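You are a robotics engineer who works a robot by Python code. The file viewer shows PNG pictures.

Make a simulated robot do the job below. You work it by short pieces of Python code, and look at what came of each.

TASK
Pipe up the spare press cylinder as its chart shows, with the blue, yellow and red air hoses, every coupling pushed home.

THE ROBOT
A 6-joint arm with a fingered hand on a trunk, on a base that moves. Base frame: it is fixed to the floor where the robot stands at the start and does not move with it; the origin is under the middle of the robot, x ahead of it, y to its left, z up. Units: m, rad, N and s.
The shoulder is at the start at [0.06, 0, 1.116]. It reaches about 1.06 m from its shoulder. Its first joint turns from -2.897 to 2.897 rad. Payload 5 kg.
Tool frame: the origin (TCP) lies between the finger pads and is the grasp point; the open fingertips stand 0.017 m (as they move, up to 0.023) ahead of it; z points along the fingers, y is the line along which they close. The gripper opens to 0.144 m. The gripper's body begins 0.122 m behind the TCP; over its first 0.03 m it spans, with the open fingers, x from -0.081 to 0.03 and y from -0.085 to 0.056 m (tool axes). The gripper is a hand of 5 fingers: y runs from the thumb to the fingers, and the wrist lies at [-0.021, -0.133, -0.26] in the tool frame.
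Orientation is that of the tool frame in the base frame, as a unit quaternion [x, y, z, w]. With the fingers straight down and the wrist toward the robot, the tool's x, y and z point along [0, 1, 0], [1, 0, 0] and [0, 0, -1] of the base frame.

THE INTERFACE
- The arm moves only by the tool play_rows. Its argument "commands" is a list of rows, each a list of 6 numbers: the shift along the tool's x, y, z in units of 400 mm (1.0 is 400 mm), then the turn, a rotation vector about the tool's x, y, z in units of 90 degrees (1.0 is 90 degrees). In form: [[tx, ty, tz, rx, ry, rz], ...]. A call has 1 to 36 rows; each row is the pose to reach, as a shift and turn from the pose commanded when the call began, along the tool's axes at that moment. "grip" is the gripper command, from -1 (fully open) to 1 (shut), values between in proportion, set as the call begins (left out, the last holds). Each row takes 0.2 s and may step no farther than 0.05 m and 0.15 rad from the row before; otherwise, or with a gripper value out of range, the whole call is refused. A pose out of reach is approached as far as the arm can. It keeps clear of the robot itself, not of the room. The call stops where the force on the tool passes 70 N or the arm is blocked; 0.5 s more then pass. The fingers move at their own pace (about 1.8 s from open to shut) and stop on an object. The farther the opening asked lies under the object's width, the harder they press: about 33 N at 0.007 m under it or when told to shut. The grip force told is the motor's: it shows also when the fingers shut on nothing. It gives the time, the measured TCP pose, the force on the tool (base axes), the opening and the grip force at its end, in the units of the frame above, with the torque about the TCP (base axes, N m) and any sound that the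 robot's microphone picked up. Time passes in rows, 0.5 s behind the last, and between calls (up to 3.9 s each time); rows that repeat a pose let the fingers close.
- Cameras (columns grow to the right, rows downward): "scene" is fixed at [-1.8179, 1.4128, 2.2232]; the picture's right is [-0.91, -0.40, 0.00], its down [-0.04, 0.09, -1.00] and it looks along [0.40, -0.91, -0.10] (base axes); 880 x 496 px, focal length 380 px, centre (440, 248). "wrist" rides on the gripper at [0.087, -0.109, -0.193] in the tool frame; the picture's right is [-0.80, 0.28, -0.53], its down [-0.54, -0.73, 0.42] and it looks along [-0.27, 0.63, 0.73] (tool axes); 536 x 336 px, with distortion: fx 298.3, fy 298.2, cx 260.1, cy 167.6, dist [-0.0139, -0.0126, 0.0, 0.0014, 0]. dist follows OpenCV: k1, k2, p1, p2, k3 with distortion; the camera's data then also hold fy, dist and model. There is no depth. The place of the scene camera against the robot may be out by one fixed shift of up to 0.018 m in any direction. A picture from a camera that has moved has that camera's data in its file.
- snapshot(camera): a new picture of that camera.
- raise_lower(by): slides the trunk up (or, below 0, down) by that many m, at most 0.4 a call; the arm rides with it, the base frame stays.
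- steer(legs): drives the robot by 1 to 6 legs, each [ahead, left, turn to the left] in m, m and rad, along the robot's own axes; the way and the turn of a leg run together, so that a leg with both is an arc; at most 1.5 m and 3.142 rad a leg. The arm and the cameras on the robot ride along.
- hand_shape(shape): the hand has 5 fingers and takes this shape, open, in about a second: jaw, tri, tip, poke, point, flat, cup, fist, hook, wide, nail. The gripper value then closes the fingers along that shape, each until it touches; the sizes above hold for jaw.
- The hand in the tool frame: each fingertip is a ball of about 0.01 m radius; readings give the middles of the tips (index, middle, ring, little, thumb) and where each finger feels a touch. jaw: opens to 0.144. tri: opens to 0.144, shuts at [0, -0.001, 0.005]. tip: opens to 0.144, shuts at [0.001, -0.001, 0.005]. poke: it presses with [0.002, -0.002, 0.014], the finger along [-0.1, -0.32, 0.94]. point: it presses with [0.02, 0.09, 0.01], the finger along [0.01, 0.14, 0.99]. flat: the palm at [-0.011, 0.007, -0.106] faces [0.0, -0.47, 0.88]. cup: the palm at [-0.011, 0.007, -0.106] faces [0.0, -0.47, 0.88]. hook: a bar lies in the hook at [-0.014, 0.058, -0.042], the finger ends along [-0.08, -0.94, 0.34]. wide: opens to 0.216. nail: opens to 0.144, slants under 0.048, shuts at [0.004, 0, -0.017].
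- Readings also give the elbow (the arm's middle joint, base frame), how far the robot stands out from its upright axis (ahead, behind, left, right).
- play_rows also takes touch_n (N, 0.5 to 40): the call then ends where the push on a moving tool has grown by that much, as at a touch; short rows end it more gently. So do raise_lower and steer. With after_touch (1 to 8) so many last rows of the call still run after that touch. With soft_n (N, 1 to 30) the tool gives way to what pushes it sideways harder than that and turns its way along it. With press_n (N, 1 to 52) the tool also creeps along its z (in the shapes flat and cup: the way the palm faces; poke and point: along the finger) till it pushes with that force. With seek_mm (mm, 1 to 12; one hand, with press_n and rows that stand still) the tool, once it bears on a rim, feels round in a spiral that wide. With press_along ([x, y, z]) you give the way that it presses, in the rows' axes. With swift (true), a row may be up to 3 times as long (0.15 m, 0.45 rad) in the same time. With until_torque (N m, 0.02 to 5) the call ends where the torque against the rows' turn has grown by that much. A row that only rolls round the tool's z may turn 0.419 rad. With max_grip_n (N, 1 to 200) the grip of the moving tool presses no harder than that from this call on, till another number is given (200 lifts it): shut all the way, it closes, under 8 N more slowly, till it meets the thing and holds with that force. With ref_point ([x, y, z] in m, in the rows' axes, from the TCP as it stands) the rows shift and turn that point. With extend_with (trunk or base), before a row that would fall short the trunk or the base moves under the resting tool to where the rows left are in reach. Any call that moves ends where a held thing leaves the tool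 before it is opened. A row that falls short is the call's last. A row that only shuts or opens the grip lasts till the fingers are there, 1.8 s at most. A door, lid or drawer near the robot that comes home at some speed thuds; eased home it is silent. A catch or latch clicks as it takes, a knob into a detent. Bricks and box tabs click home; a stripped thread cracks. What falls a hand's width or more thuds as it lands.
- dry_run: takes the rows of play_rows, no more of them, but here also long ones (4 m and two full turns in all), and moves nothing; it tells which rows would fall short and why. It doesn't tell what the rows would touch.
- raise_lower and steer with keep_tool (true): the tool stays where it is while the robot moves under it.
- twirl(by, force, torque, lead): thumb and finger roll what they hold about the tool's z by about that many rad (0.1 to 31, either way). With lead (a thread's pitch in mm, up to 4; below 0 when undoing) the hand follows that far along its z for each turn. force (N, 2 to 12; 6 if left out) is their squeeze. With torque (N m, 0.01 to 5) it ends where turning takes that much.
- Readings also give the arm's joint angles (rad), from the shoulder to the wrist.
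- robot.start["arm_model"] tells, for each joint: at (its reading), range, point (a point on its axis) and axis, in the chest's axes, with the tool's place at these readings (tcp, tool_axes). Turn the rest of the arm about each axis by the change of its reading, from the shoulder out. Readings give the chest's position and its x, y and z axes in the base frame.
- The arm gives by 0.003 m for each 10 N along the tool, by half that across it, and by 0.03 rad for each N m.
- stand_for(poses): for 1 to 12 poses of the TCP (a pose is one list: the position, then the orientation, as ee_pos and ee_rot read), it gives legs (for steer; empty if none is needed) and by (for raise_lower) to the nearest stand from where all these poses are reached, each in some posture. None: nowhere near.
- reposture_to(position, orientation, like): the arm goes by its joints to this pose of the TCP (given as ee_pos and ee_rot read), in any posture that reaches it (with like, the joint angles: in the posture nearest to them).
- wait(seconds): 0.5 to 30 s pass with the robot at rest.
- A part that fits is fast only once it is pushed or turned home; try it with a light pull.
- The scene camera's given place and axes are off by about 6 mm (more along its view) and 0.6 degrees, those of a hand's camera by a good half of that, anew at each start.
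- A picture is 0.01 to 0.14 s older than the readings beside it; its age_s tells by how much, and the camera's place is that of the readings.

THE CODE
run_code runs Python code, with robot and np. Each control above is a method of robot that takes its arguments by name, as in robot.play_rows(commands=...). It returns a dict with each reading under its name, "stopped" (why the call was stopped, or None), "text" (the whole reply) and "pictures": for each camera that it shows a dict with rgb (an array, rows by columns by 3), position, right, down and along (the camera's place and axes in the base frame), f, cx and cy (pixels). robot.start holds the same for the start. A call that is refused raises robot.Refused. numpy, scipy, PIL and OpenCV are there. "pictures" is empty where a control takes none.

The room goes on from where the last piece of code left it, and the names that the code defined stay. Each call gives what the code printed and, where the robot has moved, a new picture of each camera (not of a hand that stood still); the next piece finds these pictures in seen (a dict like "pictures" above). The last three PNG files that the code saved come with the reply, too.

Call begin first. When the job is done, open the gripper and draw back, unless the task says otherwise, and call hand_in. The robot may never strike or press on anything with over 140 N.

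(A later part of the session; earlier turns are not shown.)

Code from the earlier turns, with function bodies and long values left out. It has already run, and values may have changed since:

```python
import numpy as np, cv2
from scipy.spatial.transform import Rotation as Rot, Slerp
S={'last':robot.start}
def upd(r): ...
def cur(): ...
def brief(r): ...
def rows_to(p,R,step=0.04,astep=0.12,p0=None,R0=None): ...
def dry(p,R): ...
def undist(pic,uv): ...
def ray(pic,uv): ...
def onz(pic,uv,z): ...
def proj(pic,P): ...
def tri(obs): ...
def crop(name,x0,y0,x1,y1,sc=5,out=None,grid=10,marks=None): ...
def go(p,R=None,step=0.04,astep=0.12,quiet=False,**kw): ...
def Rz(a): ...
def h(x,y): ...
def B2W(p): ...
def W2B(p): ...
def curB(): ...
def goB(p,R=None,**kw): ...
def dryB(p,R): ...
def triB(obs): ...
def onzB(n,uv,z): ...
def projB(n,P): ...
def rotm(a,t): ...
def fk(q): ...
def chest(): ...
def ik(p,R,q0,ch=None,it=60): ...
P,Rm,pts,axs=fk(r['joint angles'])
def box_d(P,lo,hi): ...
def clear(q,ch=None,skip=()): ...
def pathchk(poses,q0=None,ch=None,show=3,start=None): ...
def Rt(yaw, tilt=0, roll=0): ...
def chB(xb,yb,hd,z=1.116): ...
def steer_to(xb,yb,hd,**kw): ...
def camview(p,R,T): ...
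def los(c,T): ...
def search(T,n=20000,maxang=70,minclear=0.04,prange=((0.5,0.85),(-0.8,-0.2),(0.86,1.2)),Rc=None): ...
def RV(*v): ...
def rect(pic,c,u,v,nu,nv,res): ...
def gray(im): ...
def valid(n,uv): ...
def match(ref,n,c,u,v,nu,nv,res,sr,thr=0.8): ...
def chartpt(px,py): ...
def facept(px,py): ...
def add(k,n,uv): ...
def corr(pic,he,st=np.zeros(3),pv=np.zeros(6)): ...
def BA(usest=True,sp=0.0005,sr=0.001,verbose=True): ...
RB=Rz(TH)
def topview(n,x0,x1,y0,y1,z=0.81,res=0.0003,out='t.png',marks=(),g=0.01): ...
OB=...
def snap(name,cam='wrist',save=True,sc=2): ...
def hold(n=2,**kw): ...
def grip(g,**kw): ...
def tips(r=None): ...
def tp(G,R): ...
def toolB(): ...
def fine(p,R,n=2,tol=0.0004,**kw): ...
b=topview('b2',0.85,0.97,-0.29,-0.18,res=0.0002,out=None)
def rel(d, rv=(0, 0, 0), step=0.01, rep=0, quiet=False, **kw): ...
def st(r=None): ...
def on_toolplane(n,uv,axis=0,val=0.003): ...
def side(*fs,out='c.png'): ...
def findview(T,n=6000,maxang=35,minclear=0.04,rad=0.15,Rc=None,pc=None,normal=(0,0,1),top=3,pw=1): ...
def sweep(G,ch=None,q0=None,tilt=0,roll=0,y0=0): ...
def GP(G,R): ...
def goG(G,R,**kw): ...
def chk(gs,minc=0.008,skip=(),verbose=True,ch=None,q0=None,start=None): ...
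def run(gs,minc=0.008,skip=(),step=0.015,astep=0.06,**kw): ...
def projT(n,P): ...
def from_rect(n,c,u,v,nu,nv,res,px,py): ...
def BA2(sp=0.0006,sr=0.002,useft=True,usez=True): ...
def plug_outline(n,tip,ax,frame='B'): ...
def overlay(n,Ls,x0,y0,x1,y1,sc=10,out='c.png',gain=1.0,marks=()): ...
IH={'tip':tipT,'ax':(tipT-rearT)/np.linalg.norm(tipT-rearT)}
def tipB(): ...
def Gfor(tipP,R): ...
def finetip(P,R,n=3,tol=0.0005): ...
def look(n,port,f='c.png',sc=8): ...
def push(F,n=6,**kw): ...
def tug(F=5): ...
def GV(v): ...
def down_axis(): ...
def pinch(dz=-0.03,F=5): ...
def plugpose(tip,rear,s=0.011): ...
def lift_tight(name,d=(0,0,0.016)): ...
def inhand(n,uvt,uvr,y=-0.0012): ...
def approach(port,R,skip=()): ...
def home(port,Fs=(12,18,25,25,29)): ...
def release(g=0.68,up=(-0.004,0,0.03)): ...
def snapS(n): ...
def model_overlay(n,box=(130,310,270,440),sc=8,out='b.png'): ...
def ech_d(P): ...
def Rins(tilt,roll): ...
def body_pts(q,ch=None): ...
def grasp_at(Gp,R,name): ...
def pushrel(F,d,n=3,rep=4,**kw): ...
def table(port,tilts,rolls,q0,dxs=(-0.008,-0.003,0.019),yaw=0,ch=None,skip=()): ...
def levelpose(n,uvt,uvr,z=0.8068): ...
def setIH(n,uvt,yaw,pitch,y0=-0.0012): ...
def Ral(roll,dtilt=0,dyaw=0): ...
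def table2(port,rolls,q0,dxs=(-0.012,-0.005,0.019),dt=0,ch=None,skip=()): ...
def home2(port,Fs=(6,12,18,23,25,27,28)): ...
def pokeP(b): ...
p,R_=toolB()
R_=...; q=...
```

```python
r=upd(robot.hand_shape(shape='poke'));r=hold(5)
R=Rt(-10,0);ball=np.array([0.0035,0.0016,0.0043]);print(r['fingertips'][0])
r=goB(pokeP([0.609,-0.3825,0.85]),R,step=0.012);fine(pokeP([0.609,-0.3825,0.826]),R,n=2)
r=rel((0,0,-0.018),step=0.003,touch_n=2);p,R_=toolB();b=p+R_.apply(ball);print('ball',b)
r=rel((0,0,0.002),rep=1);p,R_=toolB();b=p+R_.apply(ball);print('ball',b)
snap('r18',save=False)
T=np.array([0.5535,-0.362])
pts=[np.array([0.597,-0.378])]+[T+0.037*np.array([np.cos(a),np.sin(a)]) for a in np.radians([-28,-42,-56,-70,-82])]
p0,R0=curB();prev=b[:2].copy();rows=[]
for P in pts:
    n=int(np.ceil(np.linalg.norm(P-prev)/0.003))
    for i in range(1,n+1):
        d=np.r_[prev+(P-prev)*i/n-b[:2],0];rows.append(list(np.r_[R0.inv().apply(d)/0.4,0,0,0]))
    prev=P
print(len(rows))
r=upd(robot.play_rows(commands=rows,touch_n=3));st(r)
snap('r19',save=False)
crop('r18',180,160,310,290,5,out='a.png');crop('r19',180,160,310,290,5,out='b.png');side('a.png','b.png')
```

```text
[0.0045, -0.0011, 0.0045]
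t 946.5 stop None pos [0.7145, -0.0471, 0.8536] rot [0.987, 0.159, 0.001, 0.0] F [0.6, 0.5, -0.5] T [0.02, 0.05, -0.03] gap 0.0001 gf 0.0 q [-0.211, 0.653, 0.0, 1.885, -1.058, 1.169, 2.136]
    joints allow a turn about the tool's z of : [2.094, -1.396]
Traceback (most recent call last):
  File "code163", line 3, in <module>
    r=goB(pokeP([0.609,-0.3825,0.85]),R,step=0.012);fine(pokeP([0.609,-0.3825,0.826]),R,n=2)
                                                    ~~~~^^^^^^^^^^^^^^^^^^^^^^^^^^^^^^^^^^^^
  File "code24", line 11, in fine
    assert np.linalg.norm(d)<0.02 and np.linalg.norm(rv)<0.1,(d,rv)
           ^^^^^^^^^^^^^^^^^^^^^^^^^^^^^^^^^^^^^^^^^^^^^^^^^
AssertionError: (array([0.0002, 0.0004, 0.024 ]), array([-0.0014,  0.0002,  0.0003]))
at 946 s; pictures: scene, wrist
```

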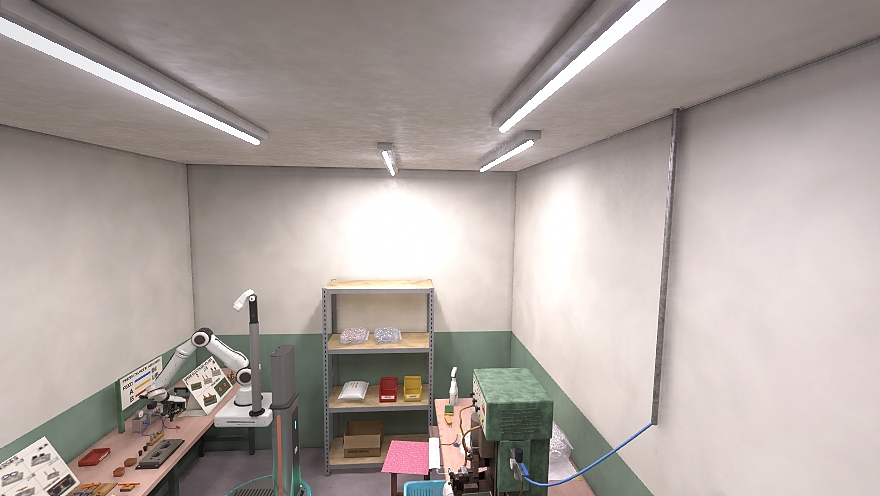

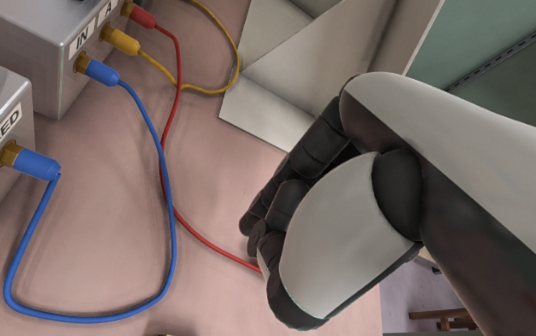

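```python
ball=np.array(S['last']['fingertips'][0]);print(ball)
r=goB(pokeP([0.609,-0.3825,0.83]),R,step=0.008);fine(pokeP([0.609,-0.3825,0.826]),R,n=2)
r=rel((0,0,-0.018),step=0.003,touch_n=2);p,R_=toolB();b=p+R_.apply(ball);print('ball',b)
r=rel((0,0,0.002),rep=1);p,R_=toolB();b=p+R_.apply(ball);print('ball',b)
snap('r18',save=False)
T=np.array([0.5535,-0.362])
pts=[np.array([0.597,-0.378])]+[T+0.037*np.array([np.cos(a),np.sin(a)]) for a in np.radians([-28,-42,-56,-70,-82])]
p0,R0=curB();prev=b[:2].copy();rows=[]
for P in pts:
    n=int(np.ceil(np.linalg.norm(P-prev)/0.003))
    for i in range(1,n+1):
        d=np.r_[prev+(P-prev)*i/n-b[:2],0];rows.append(list(np.r_[R0.inv().apply(d)/0.4,0,0,0]))
    prev=P
print(len(rows))
r=upd(robot.play_rows(commands=rows,touch_n=3));st(r)
r=rel((0.003,0,0),quiet=True);r=rel((-0.02,0.02,0.07),step=0.012)
snap('r19');topview('r19',0.48,0.66,-0.46,-0.28,z=0.8068,res=0.00025,out='a.png',g=0.01)
```

```text
[ 0.0045 -0.0011  0.0045]
t 947.5 stop None pos [0.7125, -0.0494, 0.8345] rot [0.987, 0.16, 0.001, -0.001] F [0.9, -0.3, 0.4] T [-0.02, -0.03, 0.0] gap 0.0001 gf 0.1 q [-0.209, 0.688, 0.0, 1.892, -1.066, 1.131, 2.182]
    joints allow a turn about the tool's z of : [2.094, -1.396]
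fine err mm [-0.3 -0.2 -0.5] deg [ 0.01 -0.11  0.1 ]
t 950.4 stop: stopped in row 6: the force on the tool changed by as much as was asked; the commanded pose now lies on the row's line, as far along as the tool got | G [ 0.6089 -0.3813  0.8328] F [-0.2 -0.1  0.3] T [ 0.   -0.01  0.  ] gap 0.0001 gf 0.1
    touch : [[0.0075, 0.0031, 0.0155], None, None, None, None]
    stopped in row 6 : the force on the tool changed by as much as was asked; the commanded pose now lies on the row's line, as far along as the tool got
ball [ 0.6102 -0.3825  0.8117]
t 951.2 stop: None | G [ 0.6077 -0.3841  0.834 ] F [0.6 0.9 0.1] T [-0.01  0.03  0.01] gap 0.0001 gf 0.0
ball [ 0.6096 -0.3815  0.8123]
24
t 956.5 stop: None | G [ 0.5573 -0.3994  0.8343] F [0.  0.7 0.2] T [ 0.   -0.01 -0.03] gap 0.0001 gf 0.1
t 958.9 stop: None | G [ 0.5394 -0.3798  0.9046] F [-0.2  0.2 -0.1] T [ 0.02 -0.   -0.02] gap 0.0001 gf 0.0
at 959 s; pictures: scene, wrist, r19.png, a.png
```

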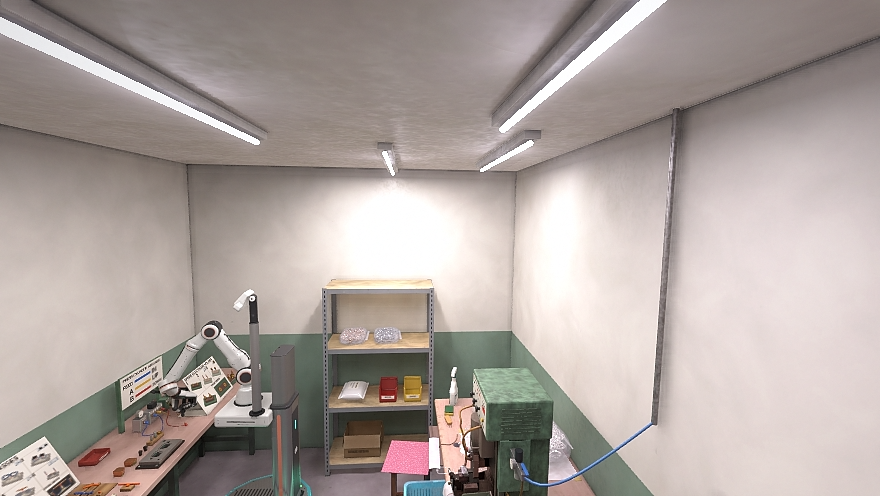

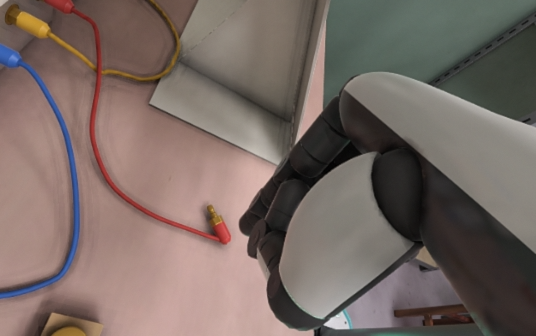

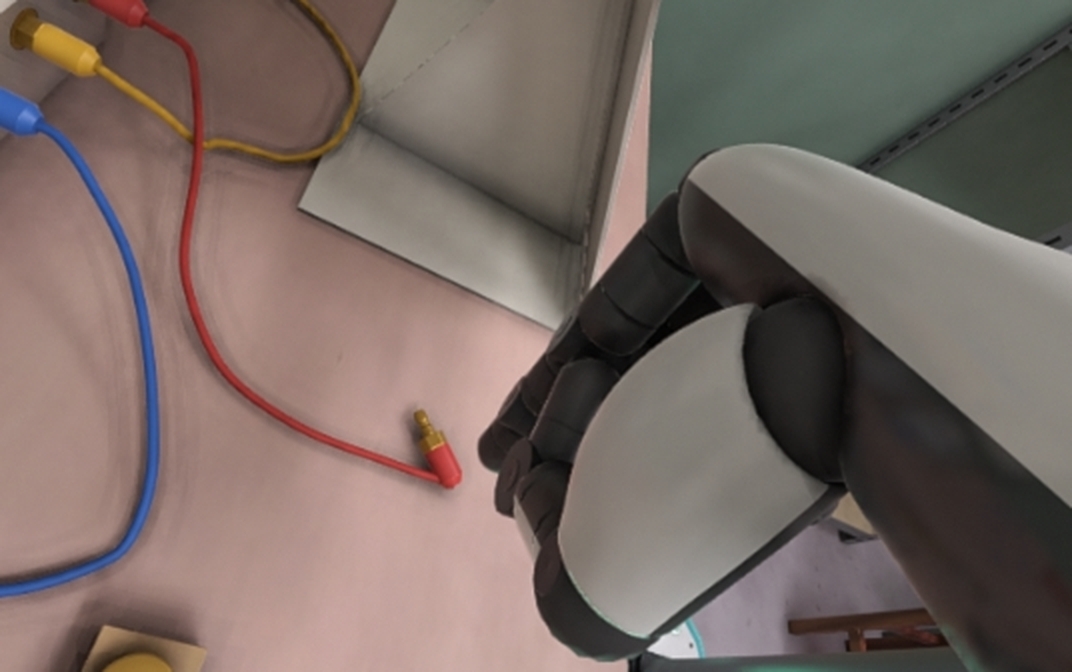

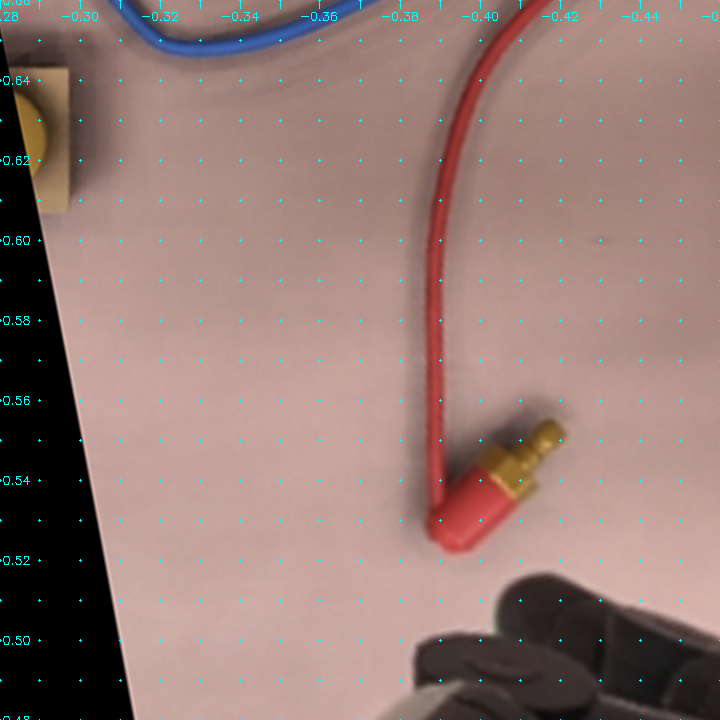

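```python
r=upd(robot.hand_shape(shape='nail'));r=grip(0.78);r=hold(3);tips()
tipR=np.array([0.5535,-0.4195]);rearR=np.array([0.523,-0.391]);u=(tipR-rearR)/np.linalg.norm(tipR-rearR)
Gs=np.r_[tipR-0.0065*u,0];R=Rt(-43,5)
ok=chk([(Gs+[0,0,0.86],R),(Gs+[0,0,0.811],R),(np.array([0.565,-0.41,0.813]),Rt(-75,5)),(np.array([0.568,-0.404,0.813]),Rt(-108,5))],skip=('bench',))
r=run([(Gs+[-0.012,0.012,0.86],R)],step=0.012)
snap('r20');topview('r20',0.49,0.61,-0.46,-0.34,z=0.8068,res=0.00016,out='a.png',g=0.01,marks=[Gs])
```

```text
gap 0.0155 gf 0.1 index [ 0.0041  0.0175 -0.0157] thumb [ 0.0031 -0.0194 -0.0177] mid [ 0.0036 -0.0009 -0.0167] {}
ok  [ 0.549 -0.415  0.86 ] err 0.0000 dq 0.03 q4min 1.91 q6min 1.16 [-0.13  0.67  0.    1.91 -0.89  1.29  2.46] [(0.022, 'echart', 'h3'), (0.079, 'bush', 'h6'), (0.084, 'wood', 'h6')]
ok  [ 0.549 -0.415  0.811] err 0.0000 dq 0.04 q4min 1.87 q6min 1.21 [-0.13  0.78  0.    1.87 -0.89  1.21  2.54] [(0.021, 'echart', 'h4'), (0.056, 'bush', 'h7'), (0.061, 'wood', 'h7')]
ok  [ 0.565 -0.41   0.813] err 0.0000 dq 0.03 q4min 1.61 q6min 1.23 [-0.04  0.9   0.    1.61 -0.67  1.49  2.62] [(0.023, 'echart', 'h4'), (0.056, 'bush', 'h7'), (0.061, 'wood', 'h7')]
ok  [ 0.568 -0.404  0.813] err 0.0000 dq 0.03 q4min 1.48 q6min 1.51 [ 0.08  0.97  0.    1.48 -0.42  1.61  2.86] [(0.037, 'echart', 'h16'), (0.05, 'bush', 'h10'), (0.05, 'wood', 'h10')]
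ok  [ 0.537 -0.403  0.86 ] err 0.0000 dq 0.03 q4min 1.94 q6min 1.16 [-0.15  0.65  0.    1.94 -0.88  1.28  2.49] [(0.036, 'echart', 'h3'), (0.049, 'bench', 'h1'), (0.076, 'bush', 'h6')]
t 965.8 stop: None | G [ 0.5378 -0.4035  0.8596] F [-0.6  0.1  0.8] T [0.01 0.   0.03] gap 0.0155 gf 0.1
at 966 s; pictures: scene, wrist, r20.png, a.png
```

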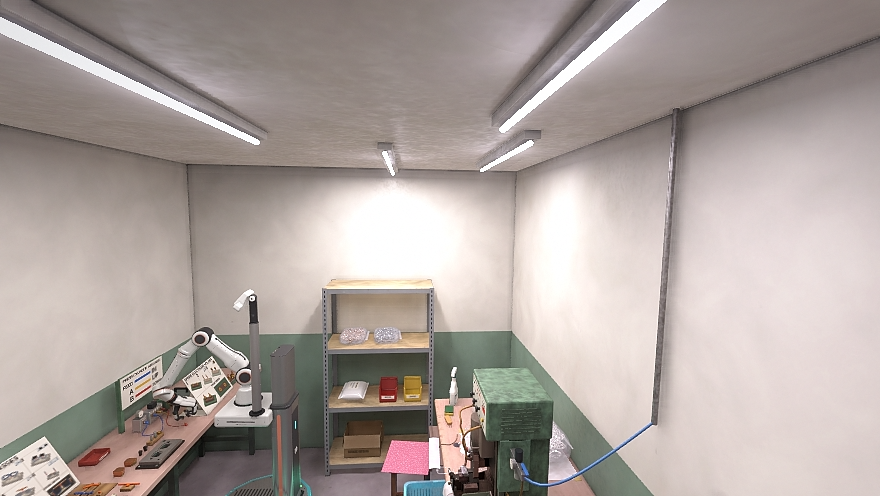

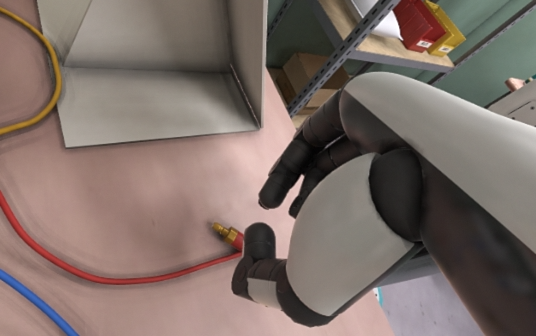

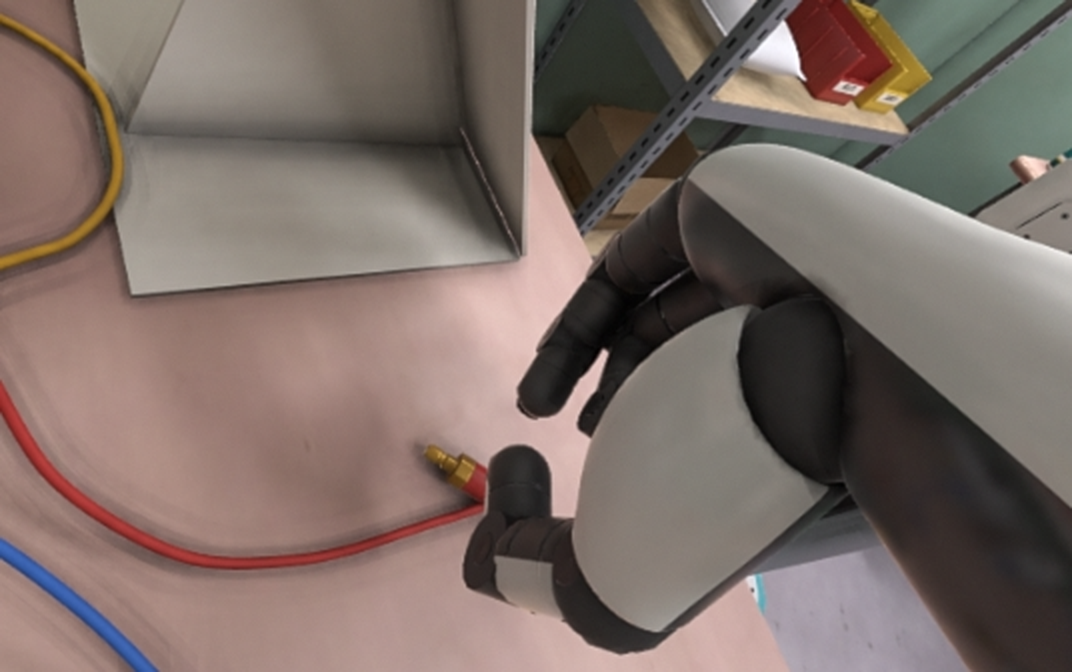

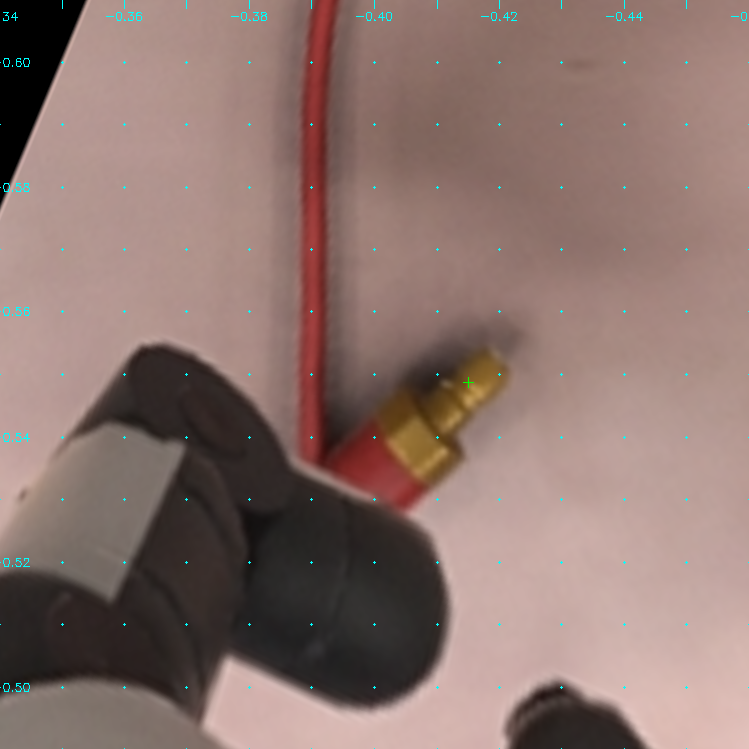

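```python
Gs=np.array([0.549,-0.4162,0])
run([(Gs+[0,0,0.835],R)],step=0.012)
fine(tp(Gs+[0,0,0.822],R),R,n=2)
pinch(dz=-0.014,F=5)
snap('r21',save=False);crop('r21',200,160,320,280,7,out='a.png')
```

```text
ok  [ 0.549 -0.416  0.835] err 0.0000 dq 0.04 q4min 1.89 q6min 1.24 [-0.13  0.73  0.    1.89 -0.89  1.24  2.5 ] [(0.021, 'echart', 'h4'), (0.024, 'bench', 'h1'), (0.071, 'bush', 'h7')]
t 966.8 stop: None | G [ 0.5478 -0.4168  0.8348] F [-0.   0.1 -0.7] T [ 0.06 -0.02  0.  ] gap 0.0155 gf 0.1
fine err mm [-0.5 -1.   1.8] deg [-0.    0.03 -0.02]
t 969.8 stop: stopped in row 5: the force on the tool changed by as much as was asked; the commanded pose now lies on the row's line, as far along as the tool got | G [ 0.5474 -0.4166  0.8105] F [-0.8  0.1  2.1] T [-0.01 -0.05  0.  ] gap 0.0161 gf 0.0
    touch : [[0.0085, 0.0133, -0.006], None, None, None, None]
    stopped in row 5 : the force on the tool changed by as much as was asked; the commanded pose now lies on the row's line, as far along as the tool got
gap 0.0161 gf 0.0 index [ 0.0041  0.0175 -0.0157] thumb [ 0.0031 -0.0194 -0.0177] mid [ 0.0036 -0.0009 -0.0167] {'touch': [[0.0085, 0.0133, -0.006], None, None, None, None]}
t 972.9 stop: None | G [ 0.5475 -0.4164  0.81  ] F [0.5 0.9 4.8] T [ 0.06 -0.02  0.  ] gap 0.0022 gf 4.7
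    mean force : [0.22, 0.06, 2.66]
    touch : [[0.0035, 0.0043, -0.0117], None, None, None, [0.0023, -0.0054, -0.0148]]
gap 0.0022 gf 4.7 index [ 0.0051  0.0096 -0.0157] thumb [ 0.0031 -0.0131 -0.0181] mid [ 0.0041 -0.0018 -0.0169] {'touch': [[0.0035, 0.0043, -0.0117], None, None, None, [0.0023, -0.0054, -0.0148]]}
at 973 s; pictures: scene, wrist, a.png
```

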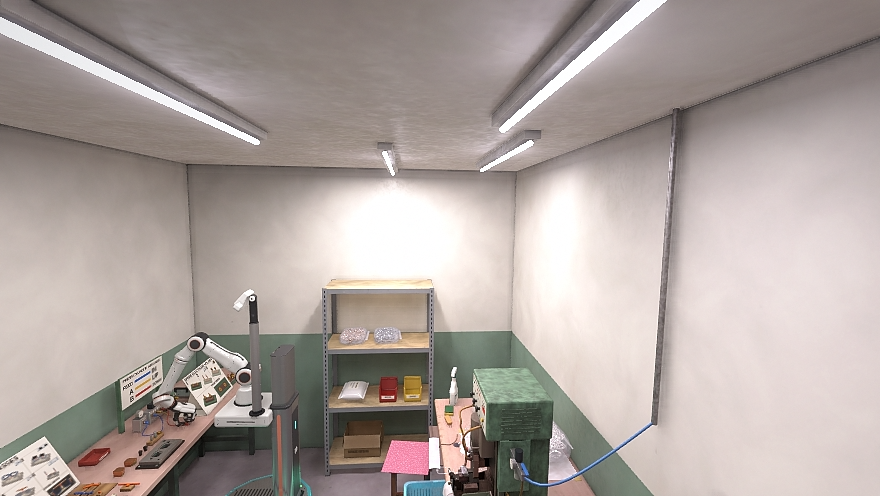

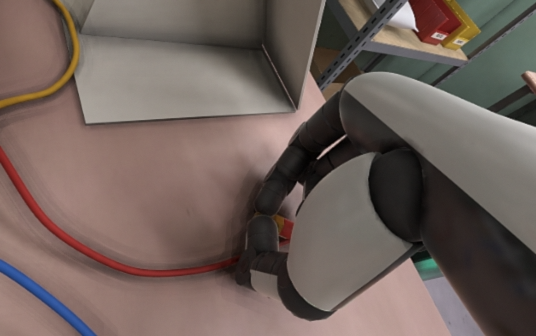

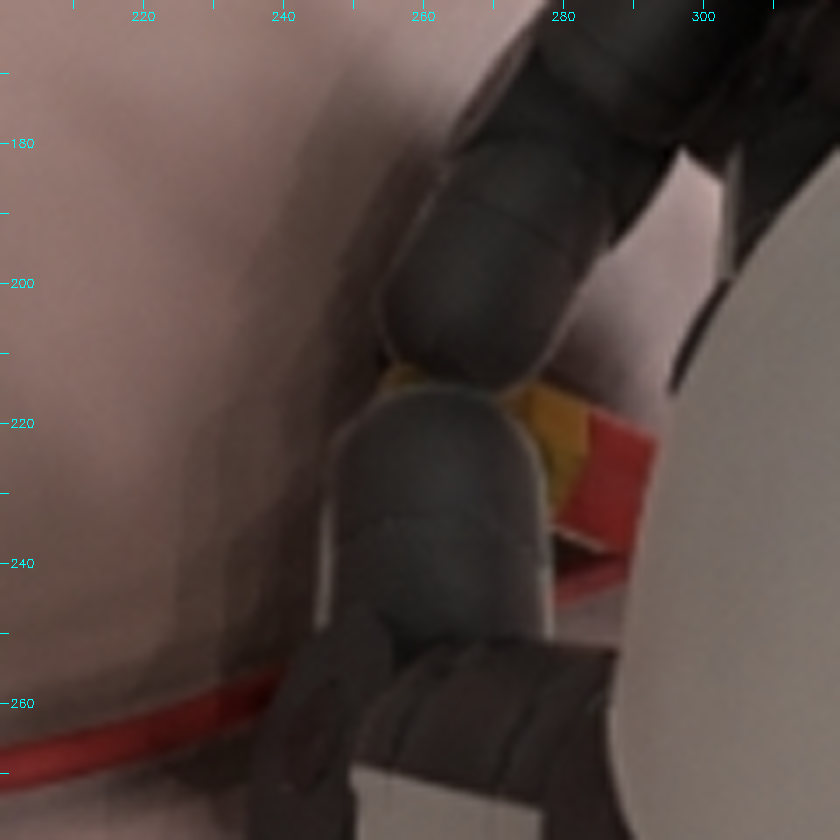

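```python
r=rel((0,0,0.003),rep=1)
r=run([(np.array([0.555,-0.412,0.8132]),Rt(-75,5)),(np.array([0.566,-0.402,0.8132]),Rt(-108,5))],skip=('bench',),step=0.003,astep=0.04,touch_n=3)
snap('r22');tips()
```

```text
t 973.8 stop: None | G [ 0.5487 -0.4157  0.8125] F [-0.4 -0.5 -0.1] T [ 0.   -0.01  0.  ] gap 0.0015 gf 2.9
    touch : [[0.004, 0.002, -0.0139], None, None, None, [0.0033, -0.005, -0.0155]]
ok  [ 0.555 -0.412  0.813] err 0.0000 dq 0.03 q4min 1.65 q6min 1.23 [-0.04  0.88  0.    1.65 -0.66  1.46  2.64] [(0.023, 'echart', 'h4'), (0.057, 'bush', 'h7'), (0.063, 'wood', 'h7')]
ok  [ 0.566 -0.402  0.813] err 0.0000 dq 0.03 q4min 1.49 q6min 1.48 [ 0.07  0.96  0.    1.49 -0.42  1.6   2.87] [(0.035, 'echart', 'h16'), (0.05, 'wood', 'h10'), (0.051, 'bush', 'h10')]
t 977.0 stop: None | G [ 0.556  -0.4119  0.814 ] F [ 0.7 -0.7 -0.5] T [-0.04  0.02  0.  ] gap 0.0019 gf 2.6
    touch : [[0.0036, 0.0024, -0.0136], None, None, None, [0.0032, -0.0052, -0.0145]]
t 980.5 stop: None | G [ 0.565  -0.4032  0.8111] F [0.4 0.5 0.1] T [-0.01 -0.    0.01] gap 0.0019 gf 2.4
    touch : [[0.0033, 0.0014, -0.014], None, None, None, [0.0021, -0.0053, -0.0139]]
gap 0.0019 gf 2.4 index [ 0.0038  0.0098 -0.016 ] thumb [ 0.0031 -0.0131 -0.0181] mid [ 0.0034 -0.0017 -0.0171] {'touch': [[0.0033, 0.0014, -0.014], None, None, None, [0.0021, -0.0053, -0.0139]]}
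at 980 s; pictures: scene, wrist, r22.png
```

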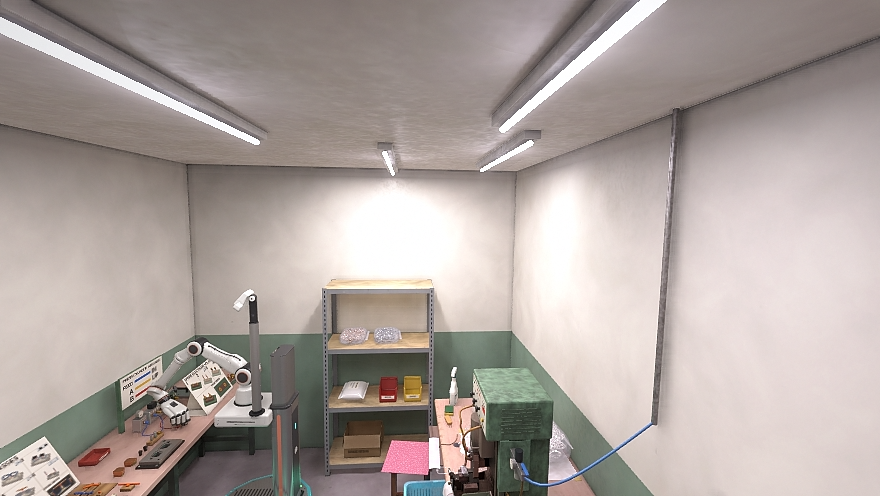

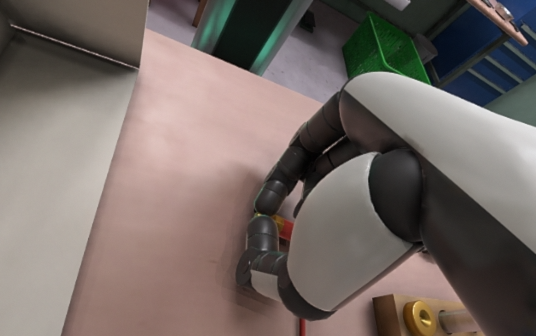

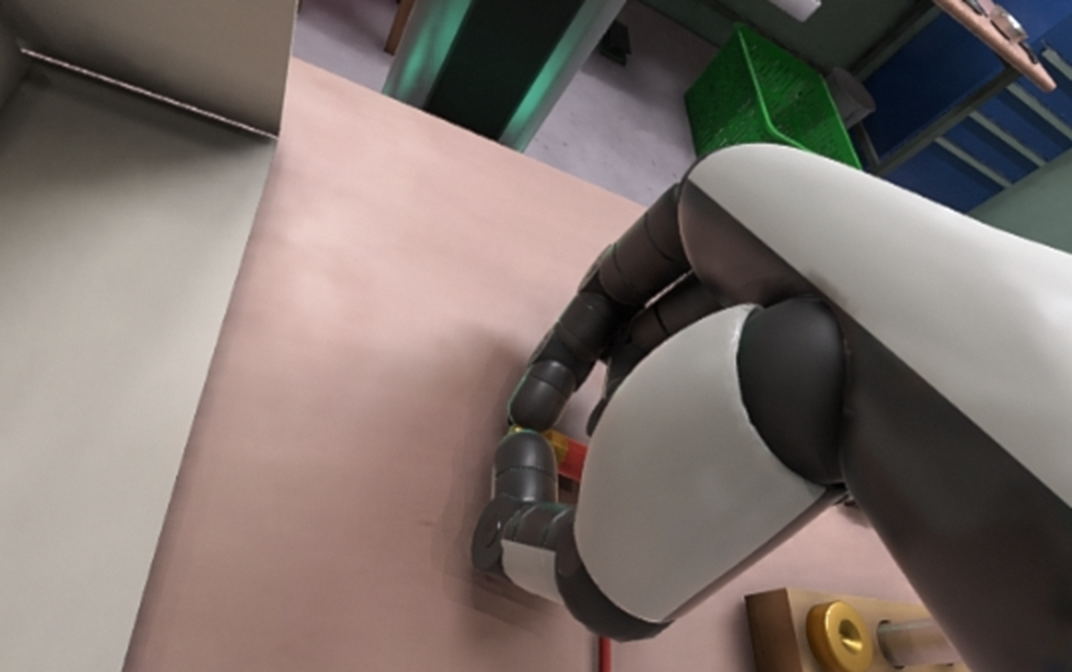

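```python
r=rel((0,0,-0.004),step=0.001,touch_n=2)
r=hold(3,grip=1.0,max_grip_n=2);r=grip(0.86);r=grip(0.70);tips()
r=rel((0,0,0.03),step=0.005)
r=run([(np.array([0.582,-0.345,0.86]),Rt(-106,8))],step=0.012)
snap('r23');topview('r23',0.52,0.66,-0.45,-0.32,z=0.8068,res=0.00018,out='a.png',g=0.01)
```

```text
t 981.8 stop: stopped in row 4: the force on the tool changed by as much as was asked; the commanded pose now lies on the row's line, as far along as the tool got | G [ 0.5646 -0.4017  0.8113] F [ 0.4 -1.6  0.3] T [-0.02  0.01  0.01] gap 0.0024 gf 3.5
    touch : [[0.0033, 0.0019, -0.014], None, None, None, [0.0028, -0.0059, -0.0149]]
    stopped in row 4 : the force on the tool changed by as much as was asked; the commanded pose now lies on the row's line, as far along as the tool got
gap 0.025 gf 0.2 index [ 0.0026  0.0232 -0.0169] thumb [ 0.0021 -0.0216 -0.017 ] mid [ 0.0023  0.0008 -0.0169] {'touch': [[0.0097, 0.0168, -0.0051], None, None, None, None]}
t 986.7 stop: None | G [ 0.5654 -0.4029  0.8423] F [1.1 0.1 1. ] T [ 0.   -0.01  0.03] gap 0.0221 gf 0.0
ok  [ 0.582 -0.345  0.86 ] err 0.0000 dq 0.03 q4min 1.45 q6min 1.67 [-0.05  0.91  0.    1.45 -0.46  1.73  2.92] [(0.026, 'echart', 'h16'), (0.036, 'bench', 'h1'), (0.046, 'bush', 'h1')]
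t 988.3 stop: None | G [ 0.5824 -0.3447  0.8584] F [-0.2 -0.1  0. ] T [0.01 0.02 0.03] gap 0.0221 gf 0.0
at 988 s; pictures: scene, wrist, r23.png, a.png
```

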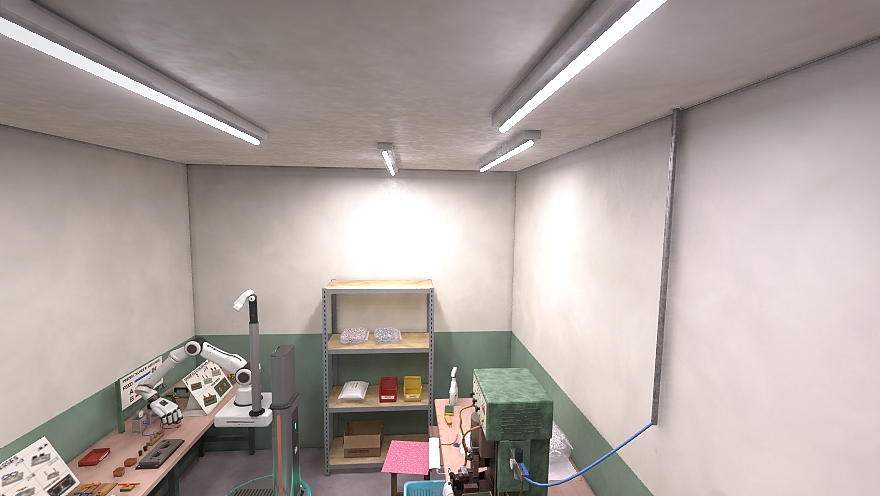

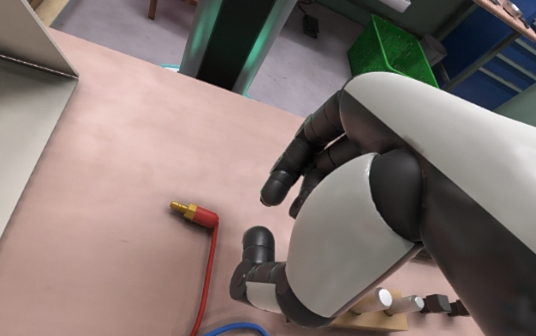

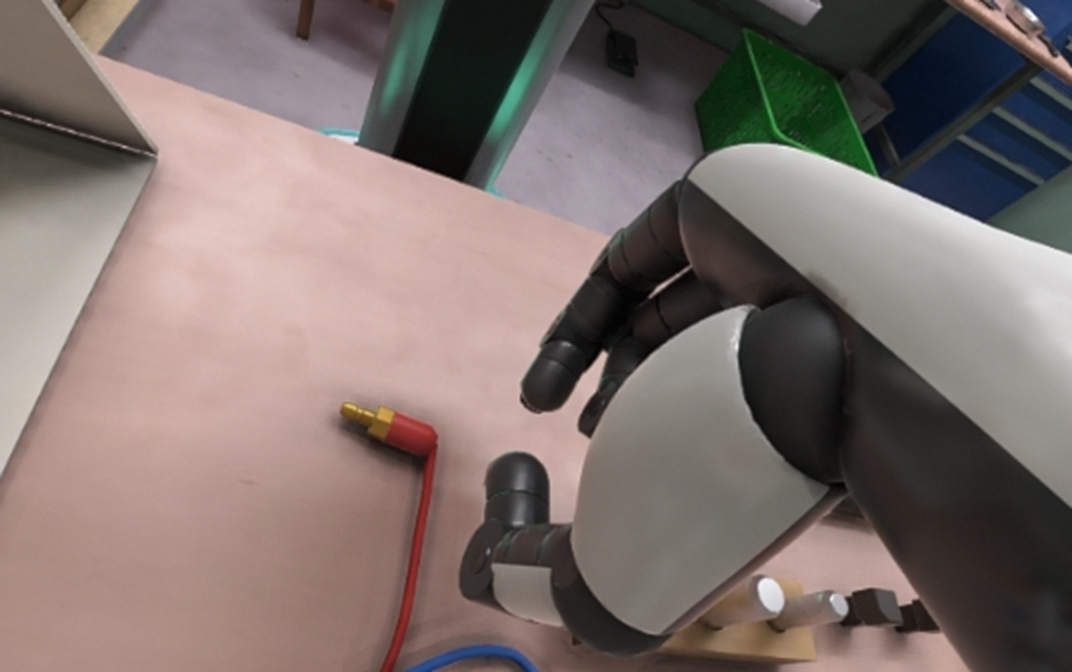

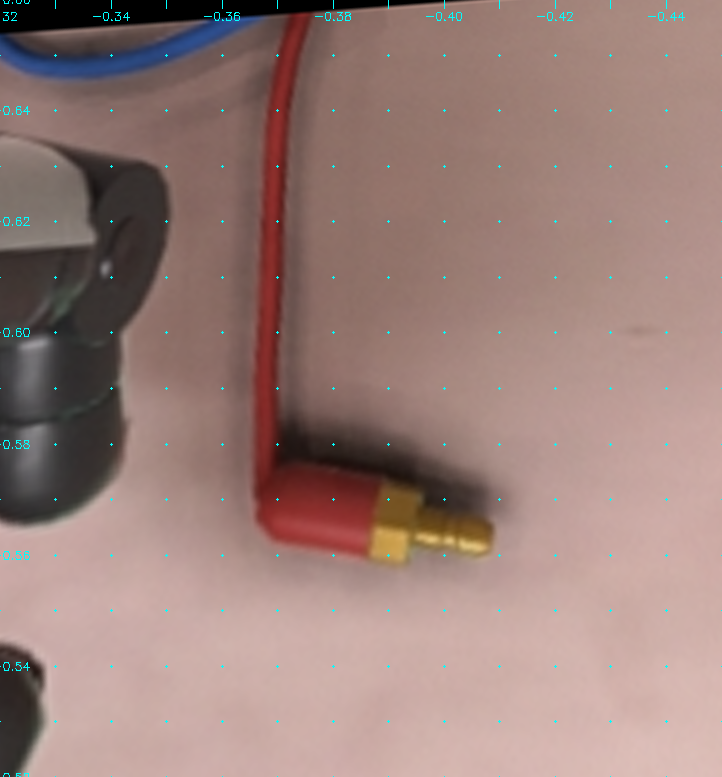

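```python
Gp,yaw=plugpose((0.563,-0.4088),(0.5695,-0.3665),s=0.010);print(Gp,yaw)
R=Rt(-104,8)
a=Rot.from_euler('zy',[-4,-9],degrees=True).apply([1,0,0]);IH['ax']=a;IH['tip']=np.array([0.0045,-0.001,-0.0135])+0.0325*a
grasp_at(Gp,R,'r24')
overlay('r24_d',[],212,188,284,236,12,out='a.png',gain=1.8)
overlay('r24',plug_outline('r24',IH['tip'],IH['ax'],'T'),212,188,284,236,12,out='b.png',gain=1.8)
side('a.png','b.png')
```

```text
[ 0.568  -0.3765  0.    ] -98.73598358447565
ok  [ 0.568 -0.376  0.835] err 0.0000 dq 0.04 q4min 1.48 q6min 1.65 [-0.01  0.92  0.    1.5  -0.48  1.65  2.9 ] [(0.024, 'bench', 'h1'), (0.046, 'echart', 'h16'), (0.054, 'studs', 'h10')]
t 989.3 stop: None | G [ 0.566  -0.3761  0.8341] F [-0.5 -0.3  0.3] T [ 0.02  0.02 -0.02] gap 0.0221 gf 0.0
fine err mm [-0.1 -0.2  1.9] deg [-0.11 -0.05 -0.07]
t 992.3 stop: stopped in row 5: the force on the tool changed by as much as was asked; the commanded pose now lies on the row's line, as far along as the tool got | G [ 0.5686 -0.3762  0.8117] F [-1.3  0.5  1.7] T [ 0.    0.02 -0.04] gap 0.0224 gf 0.0
    touch : [[0.0019, 0.0192, -0.005], None, None, None, None]
    stopped in row 5 : the force on the tool changed by as much as was asked; the commanded pose now lies on the row's line, as far along as the tool got
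gap 0.0224 gf 0.0 index [ 0.0035  0.0212 -0.0156] thumb [ 0.0021 -0.0216 -0.017 ] mid [ 0.0028 -0.0002 -0.0163] {'touch': [[0.0019, 0.0192, -0.005], None, None, None, None]}
G [ 0.5668 -0.3769  0.8108] err mm [1.2 0.4 0. ]
t 992.7 stop: None | G [ 0.5686 -0.3763  0.8129] F [-0.4 -0.1  0.5] T [-0.01 -0.    0.  ] gap 0.0221 gf 0.0
t 995.8 stop: None | G [ 0.5692 -0.3758  0.8094] F [ 0.2 -0.   2.6] T [ 0.01 -0.02 -0.02] gap 0.0098 gf 5.1
    mean force : [-0.61, -0.46, 2.97]
    touch : [[0.0041, 0.008, -0.0124], None, None, None, [0.0021, -0.0083, -0.0144]]
gap 0.0098 gf 5.1 index [ 0.0051  0.013  -0.0163] thumb [ 0.0028 -0.0167 -0.0199] mid [ 0.004  -0.0019 -0.0181] {'touch': [[0.0041, 0.008, -0.0124], None, None, None, [0.0021, -0.0083, -0.0144]]}
t 996.9 stop: None | G [ 0.5683 -0.3766  0.8265] F [-0.8  0.2 -0.8] T [-0.01 -0.03  0.02] gap 0.0092 gf 4.9
    touch : [[0.0043, 0.0052, -0.0147], None, None, None, [0.0043, -0.008, -0.0154]]
t 998.9 stop: None | G [ 0.5684 -0.3765  0.8262] F [-0.8  0.3 -0.9] T [-0.04  0.01  0.05] gap 0.0067 gf 30.0
    mean force : [-0.05, -0.12, -0.2]
    touch : [[0.0043, 0.0061, -0.0152], None, None, None, [0.0031, -0.0069, -0.0149]]
gap 0.0067 gf 30.0 index [ 0.0049  0.012  -0.0167] thumb [ 0.0028 -0.0158 -0.019 ] mid [ 0.0039 -0.0019 -0.0178] {'touch': [[0.0043, 0.0061, -0.0152], None, None, None, [0.0031, -0.0069, -0.0149]]}
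at 999 s; pictures: scene, wrist, c.png
```

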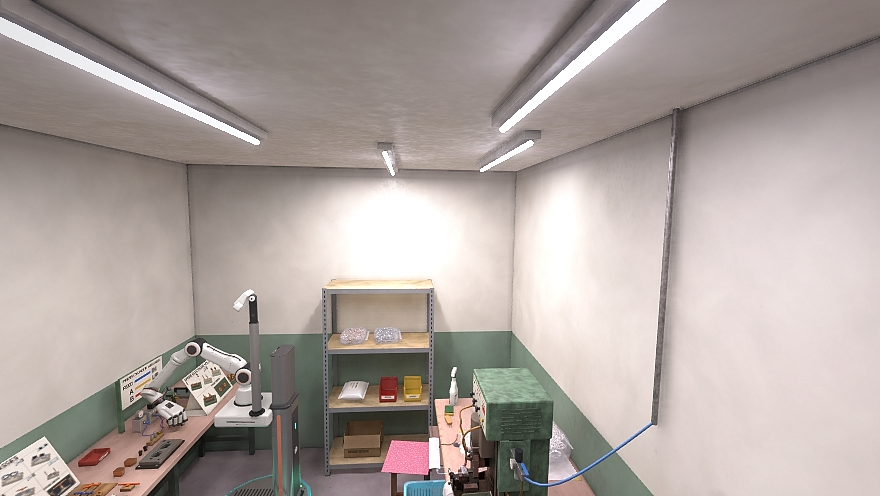

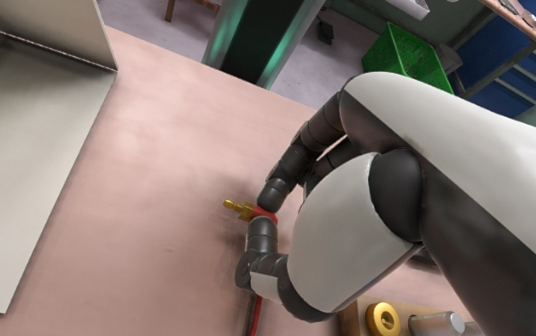

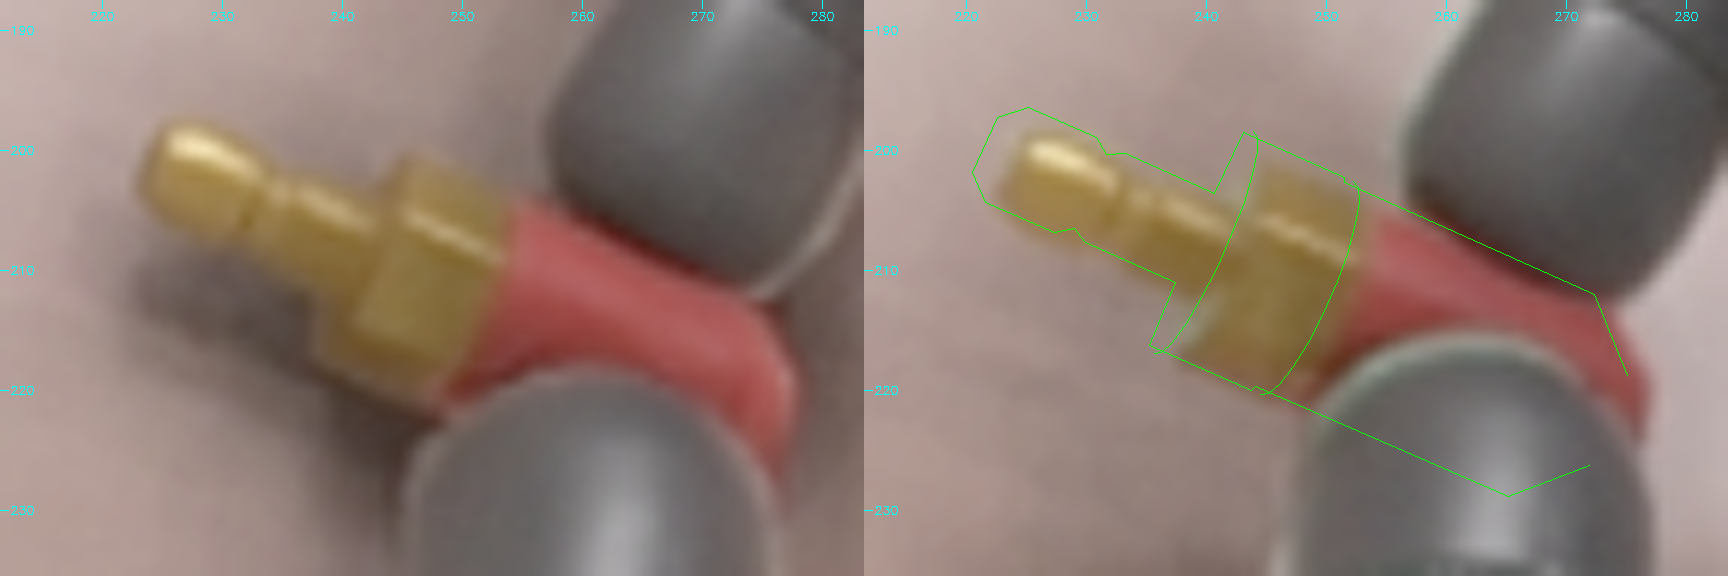

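```python
t,a=levelpose('r24_d',(223.7,200.8),(276.5,223.5))
path=[(np.array([0.575,-0.385,0.86]),Rt(-95,8)),(np.array([0.62,-0.43,0.885]),Rt(-60,8)),(np.array([0.665,-0.47,0.89]),Rt(-35,7)),(np.array([0.71,-0.52,0.895]),Rt(-15,5)),(np.array([0.722,-0.575,0.895]),Rt(-5,5,2)),(np.array([0.724,-0.6077,0.878]),Rt(-3,6,3))]
ok=chk(path)
```

```text
tip [ 0.0347 -0.0033 -0.0086] rear [-0.0081  0.0005 -0.0148] len 0.0434 pitch 8.2 yaw -5.1
ok  [ 0.575 -0.385  0.86 ] err 0.0000 dq 0.04 q4min 1.50 q6min 1.65 [-0.03  0.88  0.    1.51 -0.58  1.69  2.78] [(0.027, 'bench', 'h1'), (0.051, 'echart', 'h16'), (0.058, 'bush', 'h10')]
ok  [ 0.62  -0.43   0.885] err 0.0000 dq 0.03 q4min 1.50 q6min 1.60 [-0.07  0.82  0.    1.55 -0.88  1.6   2.43] [(0.023, 'echart', 'h4'), (0.051, 'bench', 'h1'), (0.078, 'bush', 'h10')]
ok  [ 0.665 -0.47   0.89 ] err 0.0000 dq 0.03 q4min 1.55 q6min 1.39 [-0.04  0.78  0.    1.59 -1.03  1.39  2.2 ] [(0.015, 'echart', 'h4'), (0.054, 'pIN', 'h5'), (0.06, 'pchart', 'h17')]
ok  [ 0.71  -0.52   0.895] err 0.0000 dq 0.03 q4min 1.57 q6min 1.19 [ 0.04  0.78  0.    1.57 -1.12  1.19  1.97] [(0.028, 'echart', 'h11'), (0.033, 'pA', 'h1'), (0.036, 'pchart', 'h17')]
ok  [ 0.722 -0.575  0.895] err 0.0000 dq 0.07 q4min 1.58 q6min 0.98 [ 0.16  0.77  0.    1.58 -1.12  0.98  1.84] [(0.024, 'echart', 'h15'), (0.033, 'pB', 'h1'), (0.037, 'valve', 'h1')]
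ok  [ 0.724 -0.608  0.878] err 0.0000 dq 0.05 q4min 1.57 q6min 0.88 [ 0.22  0.8   0.    1.57 -1.12  0.88  1.83] [(0.021, 'echart', 'wrist2'), (0.031, 'pUP', 'h2'), (0.034, 'cyl', 'h3')]
at 999 s; pictures: none, as the robot has not moved
```

```python
r=run(path[:3],step=0.008,astep=0.05,touch_n=4)
snap('r25'); snapS('r25s'); crop('r25s',120,360,220,450,8,out='a.png')
```

```text
ok  [ 0.575 -0.385  0.86 ] err 0.0000 dq 0.04 q4min 1.50 q6min 1.65 [-0.03  0.88  0.    1.51 -0.58  1.69  2.78] [(0.027, 'bench', 'h1'), (0.051, 'echart', 'h16'), (0.058, 'bush', 'h10')]
ok  [ 0.62  -0.43   0.885] err 0.0000 dq 0.03 q4min 1.50 q6min 1.60 [-0.07  0.82  0.    1.55 -0.88  1.6   2.43] [(0.023, 'echart', 'h4'), (0.051, 'bench', 'h1'), (0.078, 'bush', 'h10')]
ok  [ 0.665 -0.47   0.89 ] err 0.0000 dq 0.03 q4min 1.55 q6min 1.39 [-0.04  0.78  0.    1.59 -1.03  1.39  2.2 ] [(0.015, 'echart', 'h4'), (0.054, 'pIN', 'h5'), (0.06, 'pchart', 'h17')]
t 1000.7 stop: None | G [ 0.575  -0.384   0.8595] F [ 0.5 -0.6 -0.9] T [-0.01 -0.03 -0.04] gap 0.0067 gf 30.1
    touch : [[0.0033, 0.0065, -0.0148], None, None, None, [0.0028, -0.0073, -0.0148]]
t 1004.0 stop: None | G [ 0.621  -0.4313  0.8854] F [ 0.1  0.2 -0.6] T [ 0.04 -0.03  0.  ] gap 0.0067 gf 29.9
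    touch : [[0.004, 0.006, -0.014], None, None, None, [0.0039, -0.0073, -0.015]]
t 1006.8 stop: None | G [ 0.6651 -0.4699  0.8907] F [-0.6 -0.6 -0.3] T [-0.03 -0.03 -0.03] gap 0.0059 gf 30.1
    touch : [[0.0035, 0.006, -0.0136], None, None, None, [0.0023, -0.0069, -0.0148]]
at 1007 s; pictures: scene, wrist, r25.png, a.png
```

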